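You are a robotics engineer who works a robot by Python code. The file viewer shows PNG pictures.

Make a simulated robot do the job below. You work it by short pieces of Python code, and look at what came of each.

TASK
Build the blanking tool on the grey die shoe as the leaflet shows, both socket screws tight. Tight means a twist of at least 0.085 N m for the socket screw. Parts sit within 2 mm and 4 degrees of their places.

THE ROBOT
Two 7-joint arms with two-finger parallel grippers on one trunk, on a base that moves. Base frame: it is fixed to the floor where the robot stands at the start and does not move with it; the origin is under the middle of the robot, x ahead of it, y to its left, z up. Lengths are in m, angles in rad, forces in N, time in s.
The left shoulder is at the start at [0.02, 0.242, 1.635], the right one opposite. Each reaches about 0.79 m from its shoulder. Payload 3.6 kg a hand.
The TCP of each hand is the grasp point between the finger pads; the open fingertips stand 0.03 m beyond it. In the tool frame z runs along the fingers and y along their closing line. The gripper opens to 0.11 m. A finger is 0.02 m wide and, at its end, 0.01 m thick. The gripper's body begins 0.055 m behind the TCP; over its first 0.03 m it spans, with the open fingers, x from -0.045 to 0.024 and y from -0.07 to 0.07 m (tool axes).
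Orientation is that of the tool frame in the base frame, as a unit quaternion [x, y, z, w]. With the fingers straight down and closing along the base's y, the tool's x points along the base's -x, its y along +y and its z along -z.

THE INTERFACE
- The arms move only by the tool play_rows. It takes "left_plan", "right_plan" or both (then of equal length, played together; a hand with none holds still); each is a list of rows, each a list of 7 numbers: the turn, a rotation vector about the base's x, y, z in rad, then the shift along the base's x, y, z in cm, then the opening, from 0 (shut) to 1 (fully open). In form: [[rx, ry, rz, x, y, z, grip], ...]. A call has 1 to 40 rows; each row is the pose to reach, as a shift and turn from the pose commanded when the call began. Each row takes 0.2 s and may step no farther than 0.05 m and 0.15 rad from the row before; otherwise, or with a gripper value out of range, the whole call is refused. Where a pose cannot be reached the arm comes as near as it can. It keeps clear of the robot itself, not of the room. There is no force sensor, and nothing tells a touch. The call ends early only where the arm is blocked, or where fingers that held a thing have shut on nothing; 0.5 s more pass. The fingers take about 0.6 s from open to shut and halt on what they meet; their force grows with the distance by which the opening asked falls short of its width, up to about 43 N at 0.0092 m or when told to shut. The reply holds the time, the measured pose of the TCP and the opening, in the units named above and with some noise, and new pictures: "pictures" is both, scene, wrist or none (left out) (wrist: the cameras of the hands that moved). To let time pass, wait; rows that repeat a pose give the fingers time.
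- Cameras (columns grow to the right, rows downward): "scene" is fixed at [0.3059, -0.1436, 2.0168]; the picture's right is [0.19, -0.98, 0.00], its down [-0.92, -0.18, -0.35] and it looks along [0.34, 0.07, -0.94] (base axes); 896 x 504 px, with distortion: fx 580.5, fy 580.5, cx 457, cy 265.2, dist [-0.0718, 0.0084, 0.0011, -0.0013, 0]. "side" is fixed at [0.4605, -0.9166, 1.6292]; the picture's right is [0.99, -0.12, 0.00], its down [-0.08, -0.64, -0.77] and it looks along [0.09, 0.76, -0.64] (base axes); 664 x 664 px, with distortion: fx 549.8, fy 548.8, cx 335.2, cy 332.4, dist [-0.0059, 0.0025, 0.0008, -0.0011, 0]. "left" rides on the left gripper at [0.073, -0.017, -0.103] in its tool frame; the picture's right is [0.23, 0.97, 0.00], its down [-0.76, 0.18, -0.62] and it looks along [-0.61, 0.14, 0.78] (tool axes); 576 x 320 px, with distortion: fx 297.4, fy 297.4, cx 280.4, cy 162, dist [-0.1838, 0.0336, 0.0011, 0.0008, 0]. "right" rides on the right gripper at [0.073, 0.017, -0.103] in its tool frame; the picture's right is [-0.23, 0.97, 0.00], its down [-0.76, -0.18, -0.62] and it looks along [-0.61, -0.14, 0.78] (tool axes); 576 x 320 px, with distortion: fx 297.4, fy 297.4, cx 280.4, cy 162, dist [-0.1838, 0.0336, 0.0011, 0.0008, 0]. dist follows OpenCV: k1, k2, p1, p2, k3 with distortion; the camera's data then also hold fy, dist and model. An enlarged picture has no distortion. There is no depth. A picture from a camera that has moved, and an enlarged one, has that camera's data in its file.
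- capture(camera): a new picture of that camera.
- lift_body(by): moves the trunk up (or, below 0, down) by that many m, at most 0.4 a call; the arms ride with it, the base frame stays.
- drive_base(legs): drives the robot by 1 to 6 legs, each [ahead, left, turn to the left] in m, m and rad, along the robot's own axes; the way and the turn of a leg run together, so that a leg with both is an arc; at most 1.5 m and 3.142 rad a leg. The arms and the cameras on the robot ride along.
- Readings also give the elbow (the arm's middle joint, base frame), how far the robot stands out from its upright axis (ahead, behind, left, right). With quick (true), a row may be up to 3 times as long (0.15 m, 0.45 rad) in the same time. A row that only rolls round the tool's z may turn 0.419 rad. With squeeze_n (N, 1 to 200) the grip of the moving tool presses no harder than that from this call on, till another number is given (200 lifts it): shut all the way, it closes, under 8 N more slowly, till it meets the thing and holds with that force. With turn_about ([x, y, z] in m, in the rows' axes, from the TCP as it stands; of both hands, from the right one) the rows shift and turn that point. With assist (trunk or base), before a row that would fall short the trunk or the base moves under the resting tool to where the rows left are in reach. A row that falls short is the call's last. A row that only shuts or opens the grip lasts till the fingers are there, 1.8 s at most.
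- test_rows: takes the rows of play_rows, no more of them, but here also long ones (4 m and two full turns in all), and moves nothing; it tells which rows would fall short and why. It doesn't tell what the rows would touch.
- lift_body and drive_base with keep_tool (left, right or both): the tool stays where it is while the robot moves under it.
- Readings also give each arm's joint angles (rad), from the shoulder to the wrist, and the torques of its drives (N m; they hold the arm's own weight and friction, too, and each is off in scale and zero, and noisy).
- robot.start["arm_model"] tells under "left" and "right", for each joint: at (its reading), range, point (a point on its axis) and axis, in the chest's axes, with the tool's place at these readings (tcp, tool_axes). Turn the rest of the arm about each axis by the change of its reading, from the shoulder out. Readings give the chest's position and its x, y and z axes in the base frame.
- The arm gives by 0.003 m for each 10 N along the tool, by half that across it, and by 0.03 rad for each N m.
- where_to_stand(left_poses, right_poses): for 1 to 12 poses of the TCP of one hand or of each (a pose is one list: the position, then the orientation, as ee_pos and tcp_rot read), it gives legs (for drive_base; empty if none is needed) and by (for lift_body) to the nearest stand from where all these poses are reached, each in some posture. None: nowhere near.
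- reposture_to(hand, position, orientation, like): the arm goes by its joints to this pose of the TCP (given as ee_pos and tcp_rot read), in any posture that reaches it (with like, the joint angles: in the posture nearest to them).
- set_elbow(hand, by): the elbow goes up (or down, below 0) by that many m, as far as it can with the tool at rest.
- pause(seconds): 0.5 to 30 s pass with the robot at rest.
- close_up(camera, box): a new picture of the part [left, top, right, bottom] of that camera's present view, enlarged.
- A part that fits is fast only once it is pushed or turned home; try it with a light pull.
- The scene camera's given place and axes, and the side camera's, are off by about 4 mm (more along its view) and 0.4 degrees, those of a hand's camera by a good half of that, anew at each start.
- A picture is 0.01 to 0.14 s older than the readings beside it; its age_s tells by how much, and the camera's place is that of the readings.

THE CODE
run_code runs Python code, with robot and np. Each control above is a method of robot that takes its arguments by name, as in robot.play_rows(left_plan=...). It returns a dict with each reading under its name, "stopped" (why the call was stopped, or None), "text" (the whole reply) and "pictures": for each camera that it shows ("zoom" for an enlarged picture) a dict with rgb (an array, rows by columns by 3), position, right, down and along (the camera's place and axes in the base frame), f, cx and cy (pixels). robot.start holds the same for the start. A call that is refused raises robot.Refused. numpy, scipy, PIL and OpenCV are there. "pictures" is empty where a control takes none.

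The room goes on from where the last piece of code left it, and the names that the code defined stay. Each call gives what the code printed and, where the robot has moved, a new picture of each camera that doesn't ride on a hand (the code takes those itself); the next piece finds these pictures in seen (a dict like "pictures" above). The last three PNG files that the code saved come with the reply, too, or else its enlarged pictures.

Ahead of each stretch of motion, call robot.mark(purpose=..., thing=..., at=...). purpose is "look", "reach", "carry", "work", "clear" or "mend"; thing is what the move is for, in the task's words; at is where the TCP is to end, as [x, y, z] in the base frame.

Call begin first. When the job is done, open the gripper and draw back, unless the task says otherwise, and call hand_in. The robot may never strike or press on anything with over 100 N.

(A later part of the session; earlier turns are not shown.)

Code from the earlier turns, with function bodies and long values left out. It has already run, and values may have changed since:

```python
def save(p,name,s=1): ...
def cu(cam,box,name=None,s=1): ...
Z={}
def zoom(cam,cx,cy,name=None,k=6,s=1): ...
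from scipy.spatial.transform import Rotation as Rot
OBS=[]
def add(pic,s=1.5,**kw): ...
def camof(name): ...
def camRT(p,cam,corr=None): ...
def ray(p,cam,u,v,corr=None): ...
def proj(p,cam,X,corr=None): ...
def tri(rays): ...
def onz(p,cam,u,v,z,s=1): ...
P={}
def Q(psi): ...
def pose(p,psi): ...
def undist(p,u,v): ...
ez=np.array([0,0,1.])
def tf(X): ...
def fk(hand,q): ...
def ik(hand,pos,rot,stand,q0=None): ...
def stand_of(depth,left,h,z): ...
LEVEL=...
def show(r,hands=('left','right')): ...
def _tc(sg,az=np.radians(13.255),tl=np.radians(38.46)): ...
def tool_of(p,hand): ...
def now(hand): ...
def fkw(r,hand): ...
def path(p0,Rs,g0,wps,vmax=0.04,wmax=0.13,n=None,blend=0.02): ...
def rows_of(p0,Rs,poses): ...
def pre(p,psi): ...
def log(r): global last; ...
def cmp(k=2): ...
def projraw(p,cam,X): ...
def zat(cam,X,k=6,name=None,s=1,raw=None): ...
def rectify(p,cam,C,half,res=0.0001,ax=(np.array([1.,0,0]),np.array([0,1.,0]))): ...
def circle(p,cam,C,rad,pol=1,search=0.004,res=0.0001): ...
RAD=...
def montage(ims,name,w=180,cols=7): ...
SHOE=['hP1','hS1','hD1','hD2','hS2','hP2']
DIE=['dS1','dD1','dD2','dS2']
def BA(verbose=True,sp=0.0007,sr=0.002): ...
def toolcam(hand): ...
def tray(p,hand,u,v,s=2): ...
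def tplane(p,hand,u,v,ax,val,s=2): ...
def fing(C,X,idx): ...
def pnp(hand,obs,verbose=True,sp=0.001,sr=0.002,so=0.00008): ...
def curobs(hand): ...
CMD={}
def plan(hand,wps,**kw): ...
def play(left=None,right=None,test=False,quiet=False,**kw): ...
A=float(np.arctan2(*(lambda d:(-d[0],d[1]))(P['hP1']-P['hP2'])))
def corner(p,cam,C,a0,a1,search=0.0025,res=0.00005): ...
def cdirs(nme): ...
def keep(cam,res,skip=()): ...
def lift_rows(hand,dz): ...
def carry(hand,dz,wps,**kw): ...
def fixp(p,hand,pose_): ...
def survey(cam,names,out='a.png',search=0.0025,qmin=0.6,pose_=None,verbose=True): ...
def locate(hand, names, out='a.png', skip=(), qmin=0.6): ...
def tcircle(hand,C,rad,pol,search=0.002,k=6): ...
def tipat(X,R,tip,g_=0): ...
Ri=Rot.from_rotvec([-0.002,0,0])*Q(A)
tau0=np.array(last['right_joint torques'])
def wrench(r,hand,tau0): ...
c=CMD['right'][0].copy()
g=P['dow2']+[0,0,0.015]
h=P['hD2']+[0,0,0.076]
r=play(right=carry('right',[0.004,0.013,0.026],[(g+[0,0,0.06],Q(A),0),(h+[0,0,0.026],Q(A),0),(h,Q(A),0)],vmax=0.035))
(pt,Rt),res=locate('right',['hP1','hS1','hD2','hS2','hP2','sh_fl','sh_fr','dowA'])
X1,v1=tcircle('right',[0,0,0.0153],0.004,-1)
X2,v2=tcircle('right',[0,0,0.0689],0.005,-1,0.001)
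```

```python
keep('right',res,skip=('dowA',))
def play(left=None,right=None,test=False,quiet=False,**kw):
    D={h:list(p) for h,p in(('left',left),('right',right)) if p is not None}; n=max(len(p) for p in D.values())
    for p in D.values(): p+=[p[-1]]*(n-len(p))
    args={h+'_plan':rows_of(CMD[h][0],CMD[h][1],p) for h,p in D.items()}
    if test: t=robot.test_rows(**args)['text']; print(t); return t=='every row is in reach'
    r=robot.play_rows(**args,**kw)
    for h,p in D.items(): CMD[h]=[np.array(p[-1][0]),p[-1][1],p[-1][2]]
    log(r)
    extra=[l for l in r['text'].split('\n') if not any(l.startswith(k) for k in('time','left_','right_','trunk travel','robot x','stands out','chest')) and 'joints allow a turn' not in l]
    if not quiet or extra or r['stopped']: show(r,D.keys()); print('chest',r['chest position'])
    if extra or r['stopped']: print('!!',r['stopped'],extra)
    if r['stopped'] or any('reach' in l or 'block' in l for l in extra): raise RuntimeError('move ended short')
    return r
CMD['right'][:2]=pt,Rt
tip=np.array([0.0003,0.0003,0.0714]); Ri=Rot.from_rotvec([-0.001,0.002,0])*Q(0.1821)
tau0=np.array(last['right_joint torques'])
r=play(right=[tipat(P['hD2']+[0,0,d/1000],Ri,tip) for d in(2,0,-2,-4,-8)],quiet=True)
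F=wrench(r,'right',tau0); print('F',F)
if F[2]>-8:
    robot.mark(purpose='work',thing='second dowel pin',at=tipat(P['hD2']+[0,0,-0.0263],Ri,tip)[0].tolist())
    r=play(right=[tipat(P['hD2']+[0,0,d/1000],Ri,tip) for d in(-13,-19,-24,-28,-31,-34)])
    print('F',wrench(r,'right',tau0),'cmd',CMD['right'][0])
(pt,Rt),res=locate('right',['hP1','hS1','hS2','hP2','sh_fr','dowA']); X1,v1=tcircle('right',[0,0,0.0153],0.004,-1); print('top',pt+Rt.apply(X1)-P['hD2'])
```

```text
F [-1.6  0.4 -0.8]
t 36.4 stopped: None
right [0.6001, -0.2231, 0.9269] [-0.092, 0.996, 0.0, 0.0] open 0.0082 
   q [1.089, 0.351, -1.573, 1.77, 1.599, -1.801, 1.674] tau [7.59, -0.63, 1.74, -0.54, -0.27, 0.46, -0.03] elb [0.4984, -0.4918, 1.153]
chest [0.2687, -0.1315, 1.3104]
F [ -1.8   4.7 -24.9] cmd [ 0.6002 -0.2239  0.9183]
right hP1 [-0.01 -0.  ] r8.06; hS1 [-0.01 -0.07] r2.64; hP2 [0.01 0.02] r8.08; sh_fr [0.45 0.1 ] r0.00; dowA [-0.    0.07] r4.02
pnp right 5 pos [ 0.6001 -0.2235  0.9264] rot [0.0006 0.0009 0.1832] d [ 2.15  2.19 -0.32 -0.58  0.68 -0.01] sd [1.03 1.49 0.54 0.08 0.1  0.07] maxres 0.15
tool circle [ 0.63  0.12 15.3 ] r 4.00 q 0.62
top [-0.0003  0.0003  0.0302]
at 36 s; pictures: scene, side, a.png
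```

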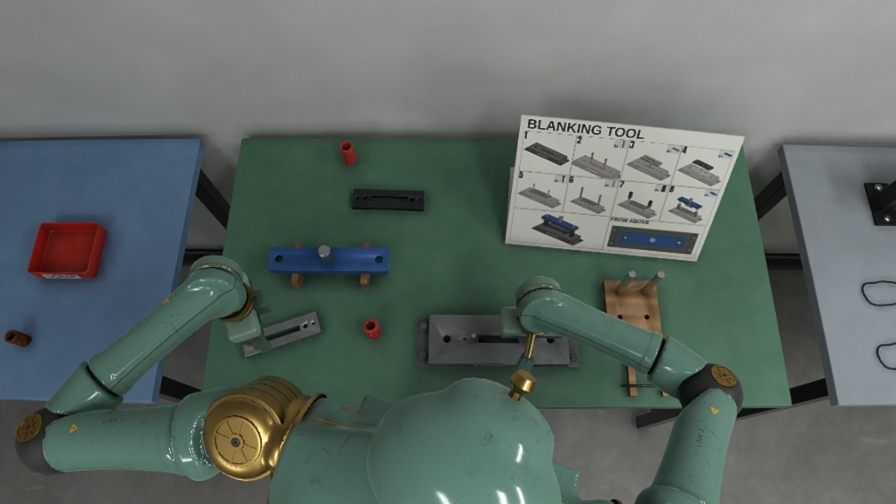

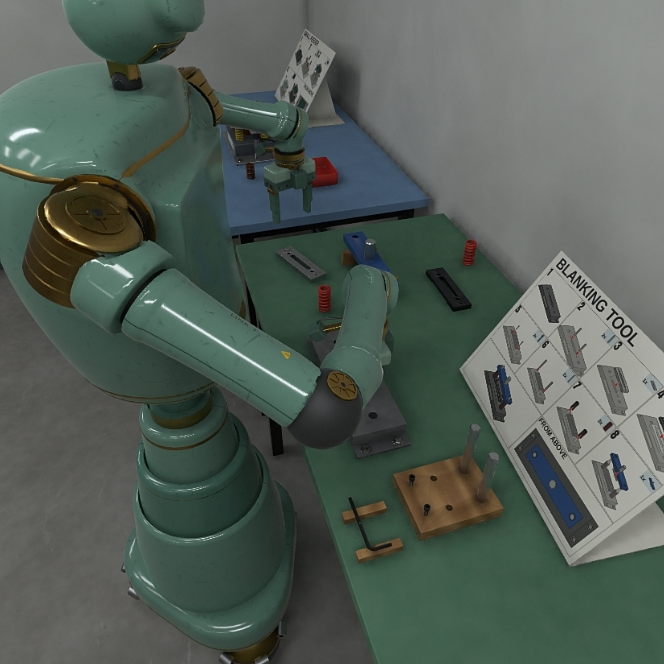

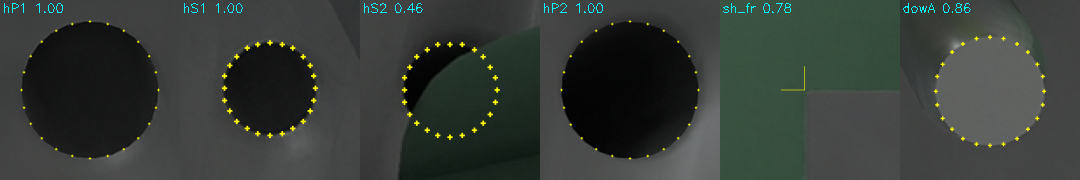

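```python
c=CMD['right'][0].copy()
robot.mark(purpose='clear',thing='second dowel pin',at=[float(c[0]),float(c[1]),0.952])
r=play(right=[(np.r_[c[:2],0.9225],Ri,0),(np.r_[c[:2],0.926],Ri,0),(np.r_[c[:2],0.926],Ri,0.028),(np.r_[c[:2],0.935],Ri,0.028),(np.r_[c[:2],0.953],Ri,0.028)],quiet=True)
P['dowB']=P['hD2']+[0,0,0.0299]
(pt,Rt),res=locate('right',['hP1','hS1','hS2','hP2','sh_fr','dowA','dowB'],skip=('dowB',)); keep('right',res,skip=('dowA','dowB'))
(pt,Rt),res=locate('left',DIE+['d_fr','d_nr','tP1','t_nl','t_fl'],'b.png'); print(CMD['left'][0])
save(robot.capture(camera='left')['pictures']['left'],'c.png',2)
```

```text
right hP1 [-0.01  0.02] r8.06; hS1 [-0.02 -0.08] r2.64; hS2 [-0.01 -0.05] r2.64; hP2 [-0.03 -0.02] r8.06; sh_fr [0.23 0.12] r0.00; dowA [0.03 0.01] r4.02; dowB [0.07 0.08] r4.01
pnp right 6 pos [ 0.5998 -0.2237  0.9543] rot [-0.0006 -0.0031  0.1837] d [ 0.69  0.36 -0.78 -0.82  0.45 -0.1 ] sd [1.03 1.48 0.47 0.11 0.11 0.08] maxres 0.10
left dD2 [ 0.04 -0.01] r5.23; dS2 [ 0.03 -0.02] r3.36; d_fr [ 0.2  -0.55] r0.00; d_nr [ 0.12 -0.66] r0.00; tP1 [-0.01 -0.02] r8.27; t_nl [ 0.46 -0.42] r0.00
pnp left 6 pos [0.5041 0.2617 1.0263] rot [ 0.0004 -0.0001 -1.0321] d [ 1.13 -2.06  0.83 -0.6  -0.65  0.5 ] sd [1.46 1.65 1.   0.27 0.3  0.19] maxres 0.27
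[0.5038 0.2613 1.0268]
at 38 s; pictures: scene, side, a.png, b.png, c.png
```

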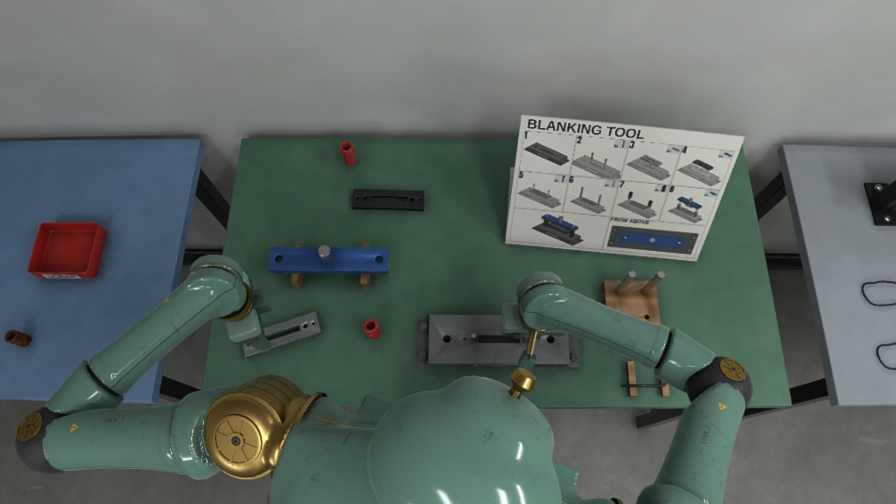

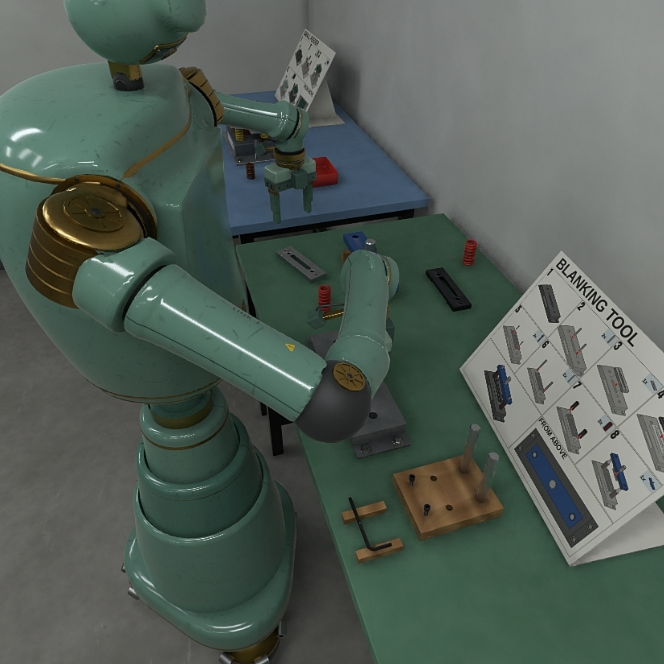

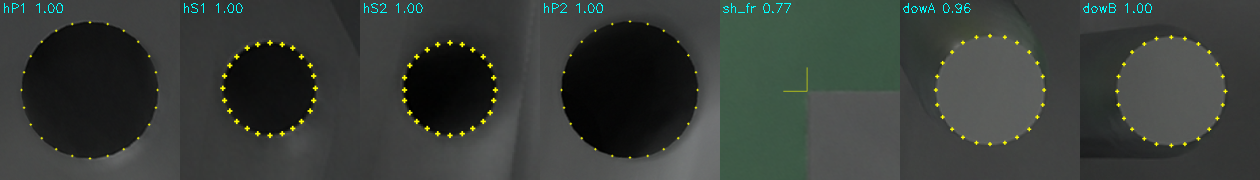

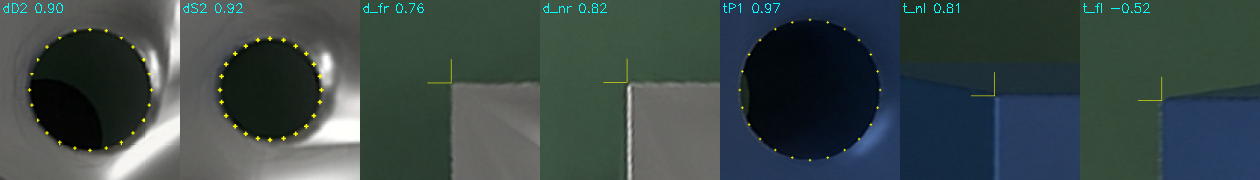

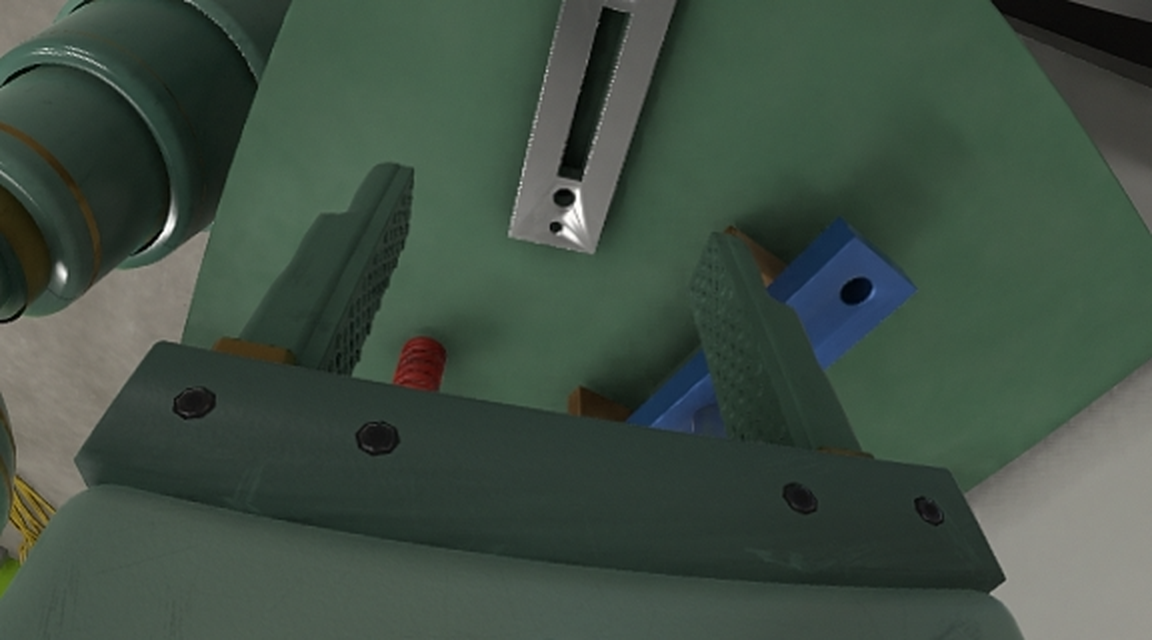

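```python
def plate_pose(a,b):
    d=P[a]-P[b]; return (P[a]+P[b])/2,float(np.arctan2(d[1],d[0])-np.pi)
cd,psd=plate_pose('dS1','dS2'); print(cd,psd,np.linalg.norm(P['dD1']-P['dD2']),np.linalg.norm(P['hD1']-P['hD2']),np.linalg.norm(P['sD1']-P['sD2']),np.linalg.norm(P['dS1']-P['dS2']),np.linalg.norm(P['hS1']-P['hS2']))
g=np.r_[cd[:2],0.8825]
robot.mark(purpose='reach',thing='die plate',at=g.tolist())
L_=plan('left',[(g+[0,0,0.05],Q(psd),0.066),(g,Q(psd),0.066)],vmax=0.025)
R_=plan('right',[(np.r_[c[:2],0.975],Q(A),0.028),(np.r_[P['scr1'][:2],0.975],Q(A),0.028)],vmax=0.035)
if play(left=L_,right=R_,test=True):
    r=play(left=L_,right=R_)
    (pt,Rt),res=locate('left',DIE+['d_fr','d_nr','tP1','t_nl'],'b.png'); print(CMD['left'][0])
    save(robot.capture(camera='left')['pictures']['left'],'c.png',2)
```

```text
[0.5184 0.267  0.8633] -1.0414547334561863 0.1040293507079758 0.10404568118277643 0.10414586081213997 0.13804193641672996 0.1380505652117629
every row is in reach
t 40.7 stopped: None
left [0.5205, 0.2674, 0.8925] [0.501, 0.865, -0.012, -0.009] open 0.0659 
   q [-0.621, 0.84, 0.278, 2.108, 1.398, -1.777, -0.124] tau [-2.23, 2.07, -1.54, -1.04, -0.06, 1.17, -0.02] elb [0.2559, 0.3552, 1.1345]
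right [0.6469, -0.4174, 0.9764] [-0.096, 0.995, 0.001, 0.001] open 0.0281 
   q [1.157, 0.808, -1.41, 1.792, 1.758, -1.756, 1.182] tau [17.59, 1.2, 7.77, 0.55, -0.06, -0.05, -0.06] elb [0.4331, -0.607, 1.2074]
chest [0.2675, -0.1341, 1.311]
Traceback (most recent call last):
  File "code40", line 10, in <module>
    (pt,Rt),res=locate('left',DIE+['d_fr','d_nr','tP1','t_nl'],'b.png'); print(CMD['left'][0])
                ~~~~~~^^^^^^^^^^^^^^^^^^^^^^^^^^^^^^^^^^^^^^^^^^^^^^^^^
  File "code30", line 28, in locate
    ps_=pnp(hand,list(res.values()),False)
  File "code26", line 17, in pnp
    p0,Rt0=tool_of(obs[0][0],hand); Rt0=Rt0.as_matrix(); Rc,tc=toolcam(hand)
                   ~~~^^^
IndexError: list index out of range
at 41 s; pictures: scene, side, 434_zoom.png, 435_zoom.png, 436_zoom.png
```

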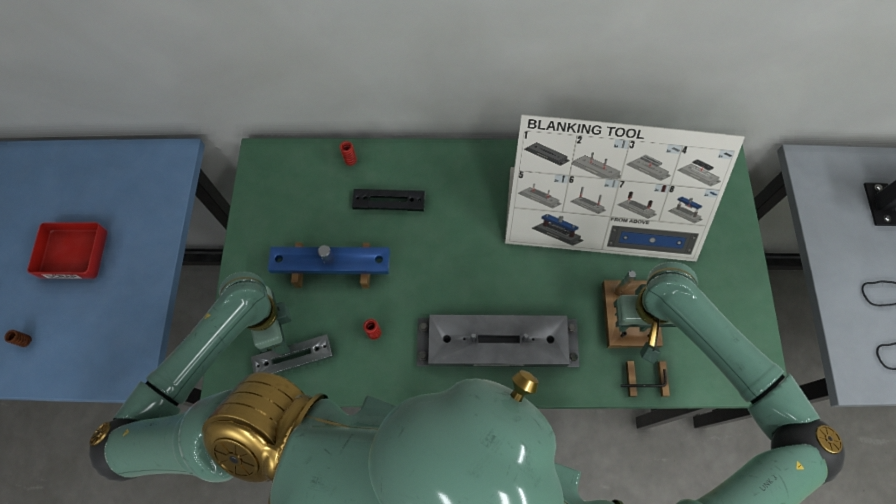

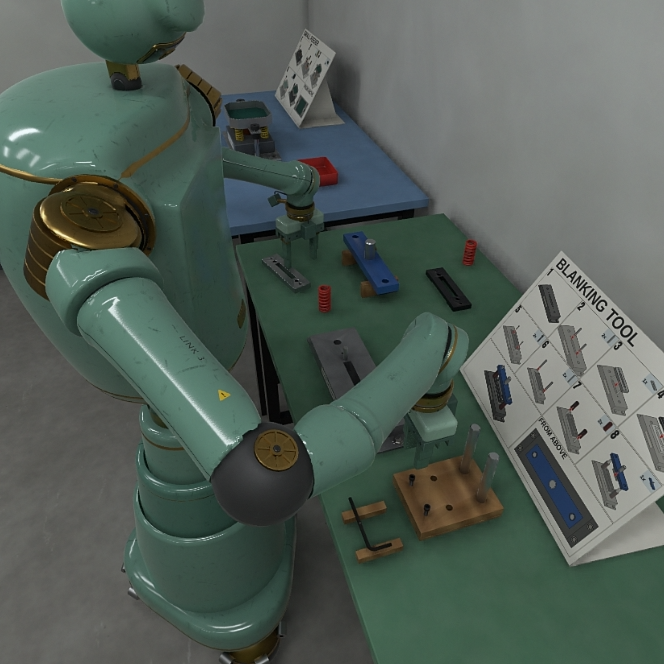

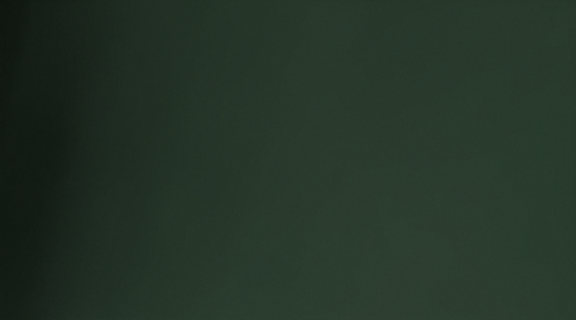

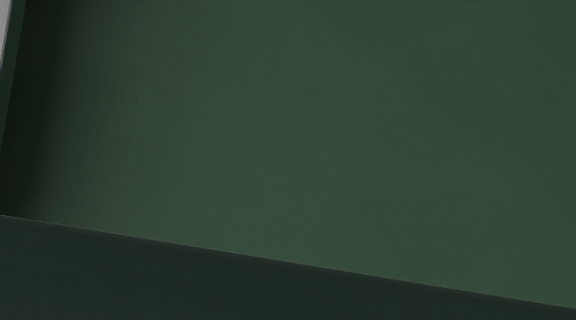

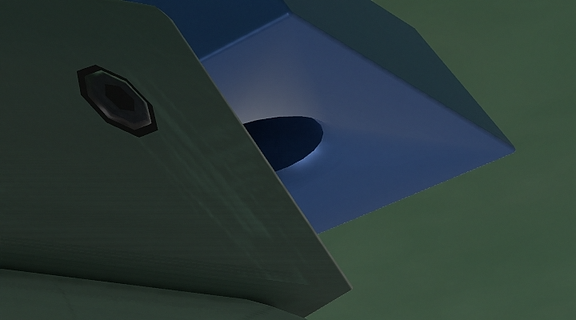

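```python
print(r['text'])
save(robot.capture(camera='left')['pictures']['left'],'c.png',2)
Z['s_die2']=zoom('scene',311,348,'a.png',s=1.5)
Z['d_die2']=zoom('side',300,260,'b.png',s=1.5)
```

```text
time: 40.7
left_ee_pos: [0.5205, 0.2674, 0.8925]
left_tcp_rot: [0.501, 0.865, -0.012, -0.009]
left_opening: 0.0659
left_joint angles: [-0.621, 0.84, 0.278, 2.108, 1.398, -1.777, -0.124]
left_joint torques: [-2.23, 2.07, -1.54, -1.04, -0.06, 1.17, -0.02]
left_elbow: [0.2559, 0.3552, 1.1345]
right_ee_pos: [0.6469, -0.4174, 0.9764]
right_tcp_rot: [-0.096, 0.995, 0.001, 0.001]
right_opening: 0.0281
right_joint angles: [1.157, 0.808, -1.41, 1.792, 1.758, -1.756, 1.182]
right_joint torques: [17.59, 1.2, 7.77, 0.55, -0.06, -0.05, -0.06]
right_elbow: [0.4331, -0.607, 1.2074]
left joints allow a turn about the tool's z of: [2.967, -3.665]
right joints allow a turn about the tool's z of: [1.745, -4.189]
trunk travel left (down, up): [-0.425, 0.338]
robot x, y, heading: [0.2453, -0.1292, -0.15]
stands out: [0.489, 0.316, 0.551, 0.518]
chest position: [0.2675, -0.1341, 1.311]
chest axes: [[0.9877, -0.1455, -0.058], [0.1458, 0.9893, 0.0013], [0.0572, -0.0097, 0.9983]]
at 41 s; pictures: c.png, a.png, b.png
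```

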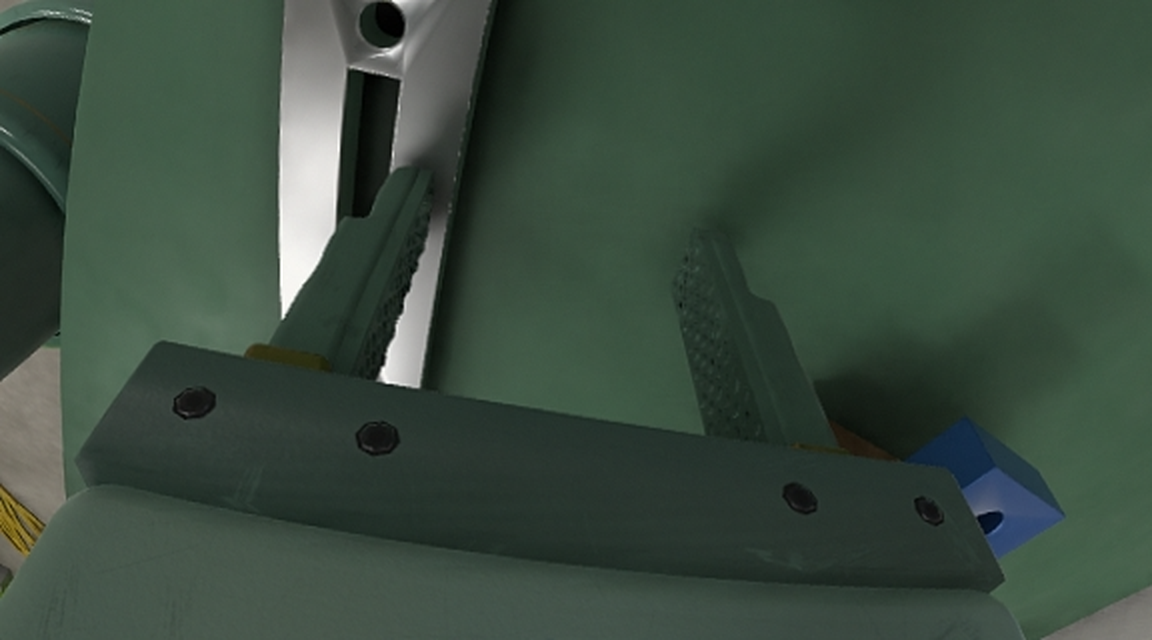

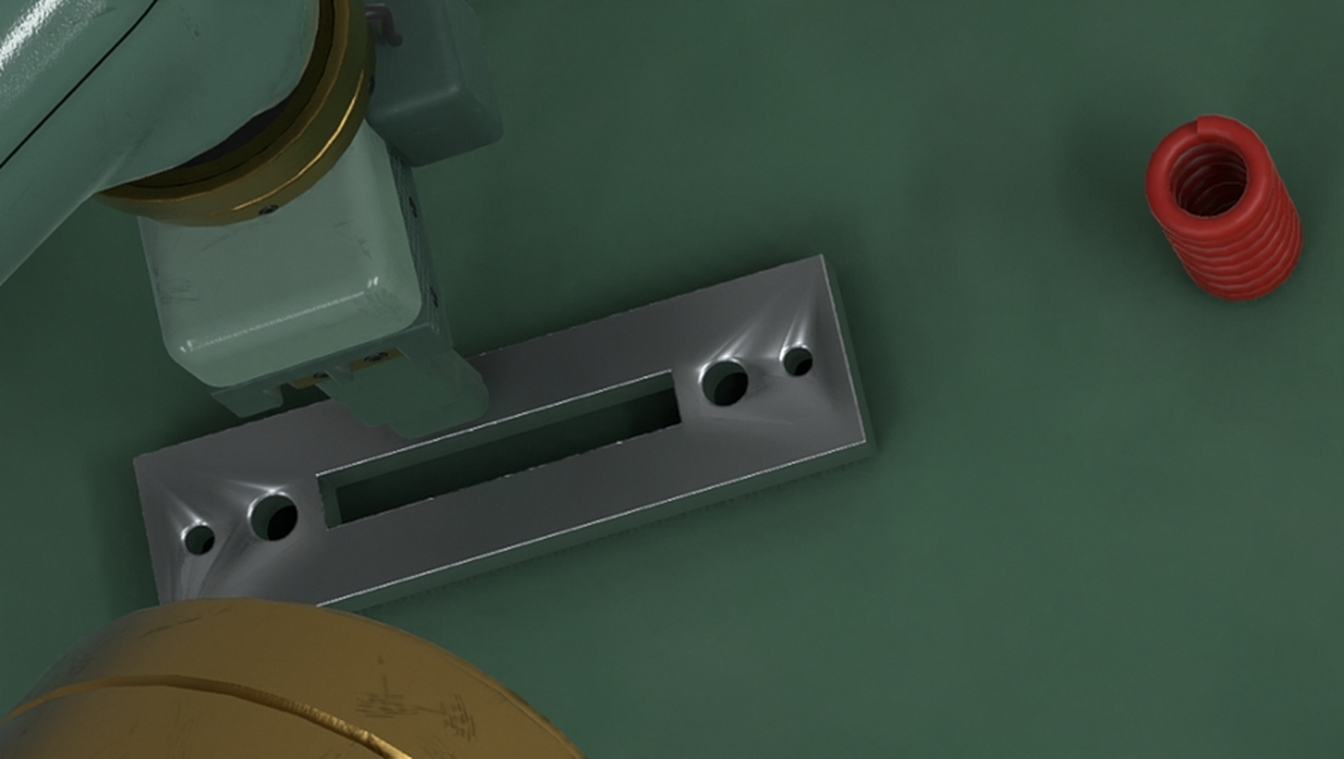

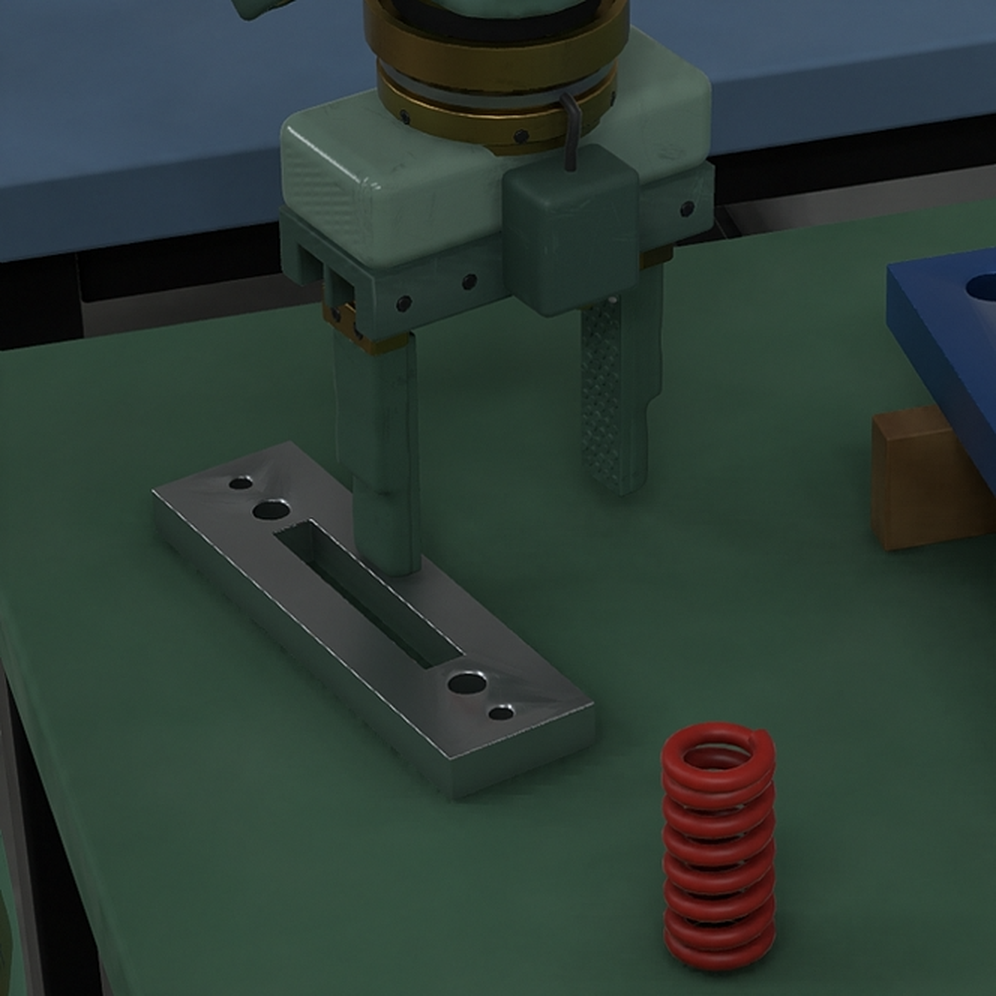

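```python
def retire(names,tag):
    global OBS
    m={n:tag+n for n in names}
    for n in names: P[m[n]]=P[n].copy()
    OBS=[(o[0],m.get(o[1],o[1]),o[2],o[3]) for o in OBS]
    for k in LEVEL: LEVEL[k]=[m.get(n,n) for n in LEVEL[k]]
DALL=DIE+['d_fl','d_fr','d_nl','d_nr']; retire(DALL,'old')
px={'dS1':((199,538.5),(240.5,483)),'dD1':((274,516.5),(272,509)),'dD2':((725,382),(467,682)),'dS2':((797.5,360.5),(501,712))}
for n,(a,b) in px.items():
    Xa=onz(Z['s_die2'],'scene',*a,0.8634,1.5); Xb=onz(Z['d_die2'],'side',*b,0.8634,1.5); print(n,Xa,Xb); P[n]=Xa
def set_plate(pre_,c_,ps_,L=0.0795,W=0.0228):
    u=-np.array([np.cos(ps_),np.sin(ps_),0]); f_=np.cross(u,ez)
    for n,d in(('S1',.069),('D1',.052),('D2',-.052),('S2',-.069)): P[pre_+n]=c_+d*u
    for n,a,b in(('fl',1,1),('fr',-1,1),('nl',1,-1),('nr',-1,-1)): P[pre_+'_'+n]=c_+a*L*u+b*W*f_
print(np.linalg.norm(P['oldd_fl']-P['oldd_fr']),np.linalg.norm(P['oldd_fl']-P['oldd_nl']))
cd,psd=plate_pose('dS1','dS2'); print(cd,psd); set_plate('d',cd,psd)
g=np.r_[cd[:2],0.8825]
robot.mark(purpose='mend',thing='die plate',at=(g+[0,0,0.028]).tolist())
L_=carry('left',[0.008,0.018],[(CMD['left'][0]+[0,0,0.028],Q(psd),0.066),(g+[0,0,0.028],Q(psd),0.066)],vmax=0.025,blend=0.008)
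if play(left=L_,test=True):
    r=play(left=L_)
    RAD['dD']=(.0052,1); RAD['dS']=(.0033,1); RAD['tP']=(.0083,1); RAD['sD']=(.0052,1)
    save(robot.capture(camera='left')['pictures']['left'],'c.png',2)
    (pt,Rt),res=locate('left',DIE+['tP1'],'b.png'); print(CMD['left'][0])
```

```text
dS1 [0.4461 0.293  0.8634] [0.4457 0.2926 0.8634]
dD1 [0.4541 0.2779 0.8634] [0.4541 0.278  0.8634]
dD2 [0.5035 0.1864 0.8634] [0.5032 0.1863 0.8634]
dS2 [0.5114 0.1715 0.8634] [0.5113 0.1713 0.8634]
0.15967863753033465 0.045544329343896316
[0.4788 0.2322 0.8634] -1.0770853200731332
every row is in reach
t 42.6 stopped: None
left [0.479, 0.232, 0.9098] [0.512, 0.859, 0.001, -0.002] open 0.0658 
   q [-0.773, 0.778, 0.302, 2.332, 1.299, -1.803, -0.026] tau [-0.64, 4.72, 3.64, 3.61, -0.01, -0.2, -0.07] elb [0.2185, 0.347, 1.1455]
chest [0.2685, -0.1313, 1.3114]
left dD1 [ 0.12 -0.01] r5.23; dD2 [-0.06 -0.03] r5.26; dS2 [-0.07 -0.04] r3.36; tP1 [-0.01  0.06] r8.28
pnp left 4 pos [0.4794 0.233  0.9108] rot [ 0.0012  0.0003 -1.0763] d [ 0.4  -0.72  0.82  0.37 -0.62  0.04] sd [1.44 1.49 0.52 0.06 0.09 0.19] maxres 0.10
[0.4788 0.2322 0.9105]
at 43 s; pictures: scene, side, c.png, b.png
```

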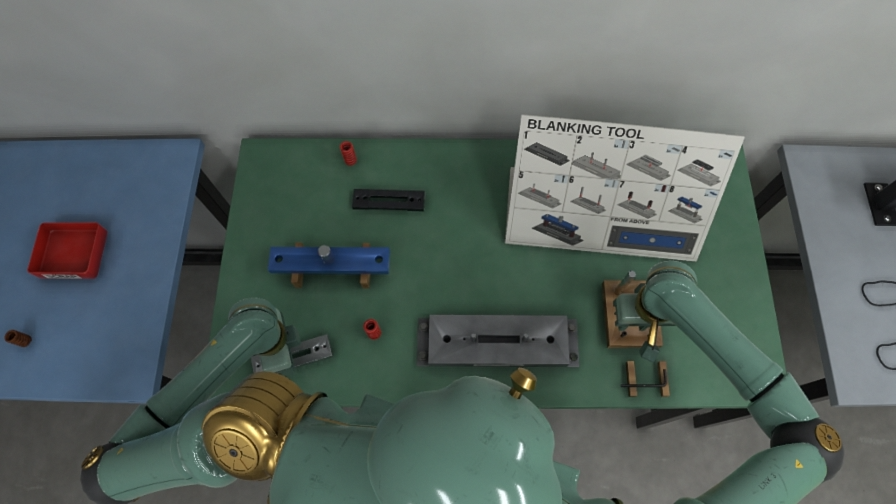

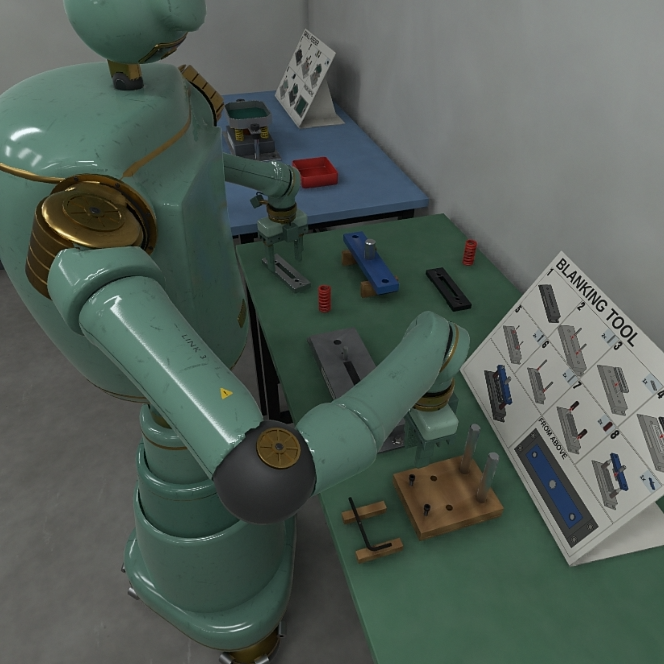

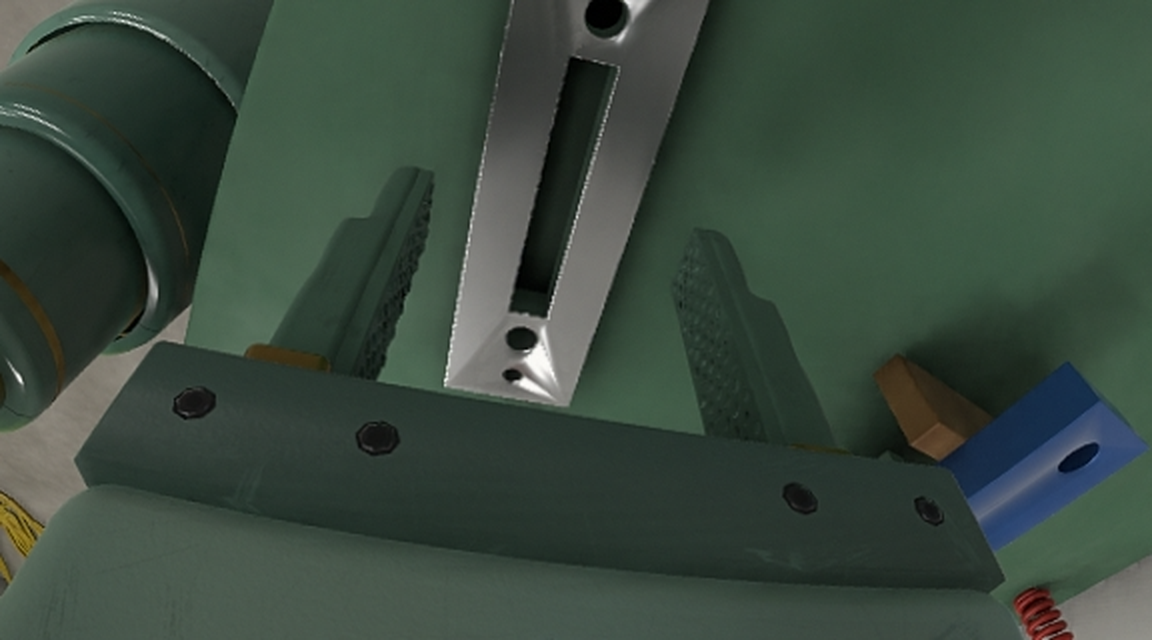

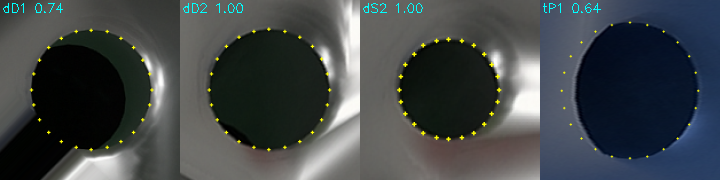

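```python
CMD['left'][:2]=pt,Rt
robot.mark(purpose='reach',thing='die plate',at=g.tolist())
r=play(left=[(g+[0,0,d],Q(psd),o) for d,o in((0.02,0.064),(0.008,0.06),(0.0,0.056))])
def occl_ok(q): return q[0]/q[2]>-1.06
import inspect
def inhand(hand,items,out='b.png'):
    ims=[];X=[]
    for nme,C,rad,pol in items:
        x,v=tcircle(hand,C,rad,pol,0.0025,5); ims.append((nme,v)); X.append(x)
    montage(ims,out,300); return X
X=inhand('left',[('D1',[0.052,0,0.0191],0.00525,1),('D2',[-0.052,0,0.0191],0.00525,1)])
if abs(X[0][1])<0.0015 and abs(X[0][0]-0.052)<0.002:
    r=play(left=[(g,Q(psd),0.0)])
    X=inhand('left',[('D1',[0.052,0,0.0191],0.00525,1),('D2',[-0.052,0,0.0191],0.00525,1)])
save(robot.capture(camera='left')['pictures']['left'],'c.png',2)
```

```text
t 43.6 stopped: None
left [0.4796, 0.2309, 0.8808] [0.512, 0.859, 0.0, -0.002] open 0.0563 
   q [-0.73, 0.742, 0.223, 2.25, 1.211, -1.74, -0.091] tau [-0.03, 4.64, 3.17, 3.75, 0.01, -0.04, -0.16] elb [0.2157, 0.3367, 1.1316]
chest [0.2685, -0.1314, 1.3114]
tool circle [52.7   0.56 19.1 ] r 5.23 q 0.85
tool circle [-51.41   0.45  19.1 ] r 5.26 q 0.71
t 44.3 stopped: None
left [0.4796, 0.2307, 0.8804] [0.512, 0.859, 0.0, -0.002] open 0.0459 
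   q [-0.724, 0.73, 0.227, 2.248, 1.213, -1.751, -0.096] tau [0.35, 5.13, 2.95, 3.55, -0.03, -0.07, -0.17] elb [0.214, 0.3344, 1.1305]
chest [0.2683, -0.1314, 1.3115]
tool circle [52.81 -0.03 19.1 ] r 5.24 q 0.86
tool circle [-51.63  -0.13  19.1 ] r 5.28 q 0.69
at 44 s; pictures: scene, side, b.png, c.png
```

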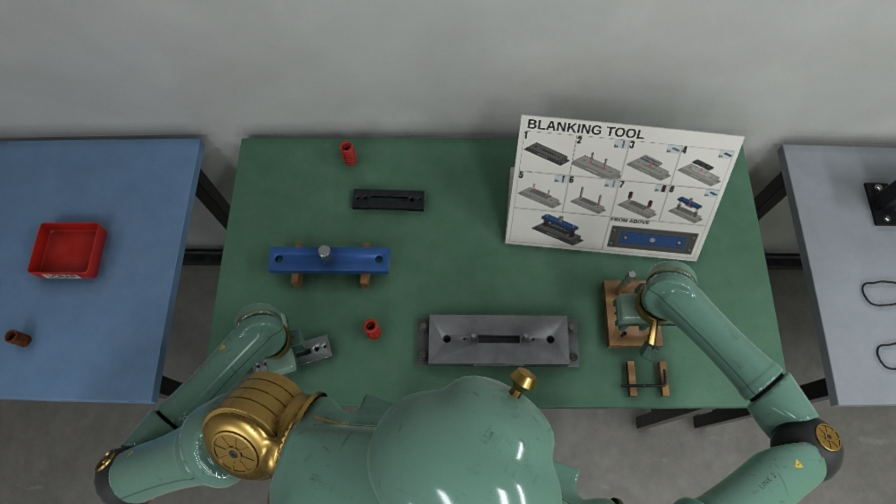

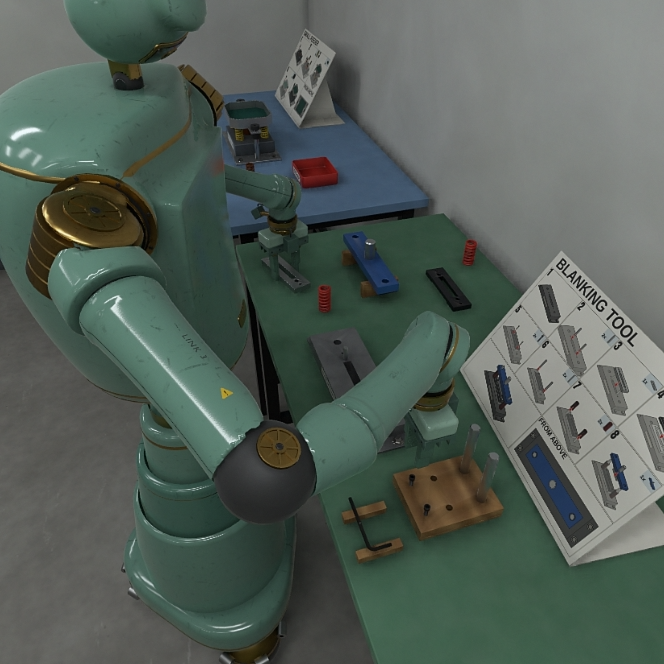

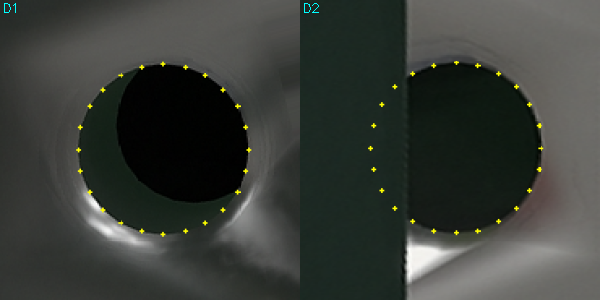

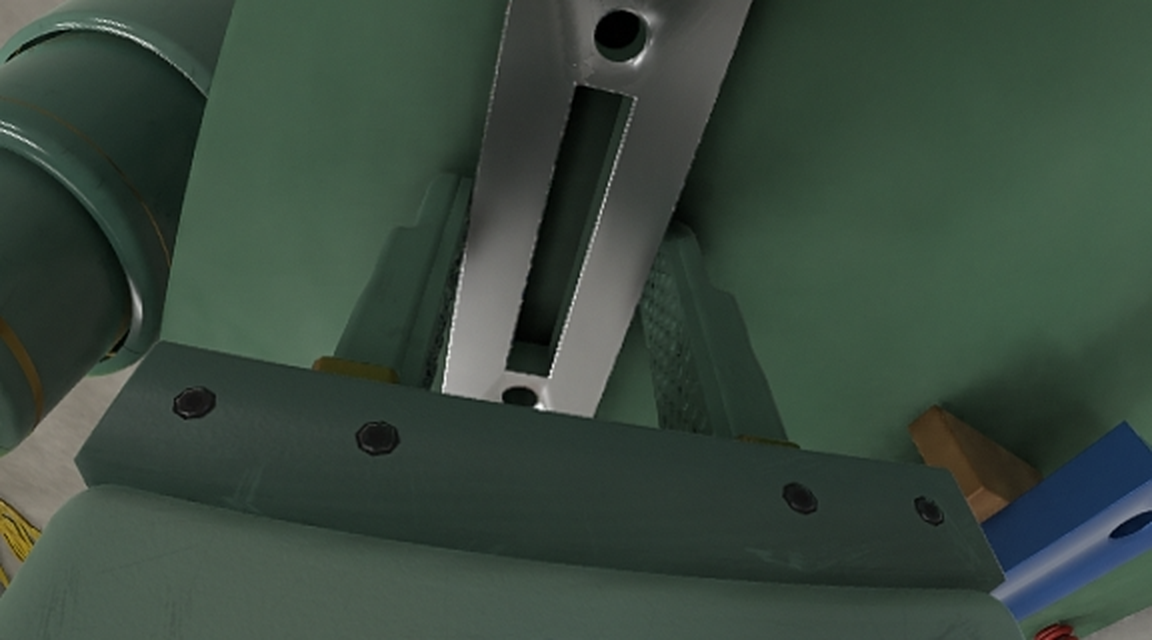

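```python
CS=(P['hD1']+P['hD2']+P['hP1']+P['hP2']+P['hS1']+P['hS2'])/6
A=float(np.arctan2(*(lambda d:(-d[0],d[1]))(P['hP1']-P['hP2']))); e1=np.array([np.cos(A),np.sin(A),0]); e2=np.array([-np.sin(A),np.cos(A),0]); print(CS,A)
for n in SHOE+['sh_fl','sh_fr','sh_nl','sh_nr']: print(n,((P[n]-CS)@np.array([e1,e2,ez]).T*1000).round(2))
QL=Q(A-np.pi/2)
h=np.r_[CS[:2],0.952]-QL.apply([0.0009,0,0])
robot.mark(purpose='carry',thing='die plate',at=[float(h[0]),float(h[1]),0.9135])
L_=carry('left',[0.005,0.016],[(g+[0.012,-0.02,0.09],Q(psd-0.05),0),(h+[0,0,0.025],QL,0),(h,QL,0)],vmax=0.032,blend=0.025)
if play(left=L_,test=True):
    r=play(left=L_)
    X=inhand('left',[('D1',[0.052,0,0.0186],0.00525,1),('D2',[-0.052,0,0.0186],0.00525,1)])
    save(robot.capture(camera='left')['pictures']['left'],'c.png',2)
    save(robot.capture(camera='right')['pictures']['right'],'a.png',2)
```

```text
[ 0.59   -0.1726  0.8809] 0.18634575462983438
hP1 [  0.   103.97   0.01]
hS1 [ 0.01 69.04  0.04]
hD1 [-0.01 52.04  0.05]
hD2 [  0.01 -52.    -0.04]
hS2 [ -0.01 -69.01  -0.02]
hP2 [   0.   -104.04   -0.04]
sh_fl [ 49.96 140.03   0.36]
sh_fr [  49.62 -140.14    0.64]
sh_nl [-49.47 139.64   0.22]
sh_nr [ -49.61 -139.66    0.51]
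every row is in reach
t 48.7 stopped: None
left [0.592, -0.1739, 0.9507] [0.639, 0.769, 0.0, -0.001] open 0.0459 
   q [0.764, 0.187, -1.178, 1.792, 1.63, -2.358, 0.948] tau [14.04, -4.44, 5.57, 4.89, 0.04, -0.03, -0.19] elb [0.5371, 0.1025, 1.0805]
chest [0.2688, -0.1315, 1.3115]
tool circle [52.77 -0.15 18.6 ] r 5.24 q 0.82
tool circle [-51.3  -0.2  18.6] r 5.25 q 0.67
at 49 s; pictures: scene, side, b.png, c.png, a.png
```

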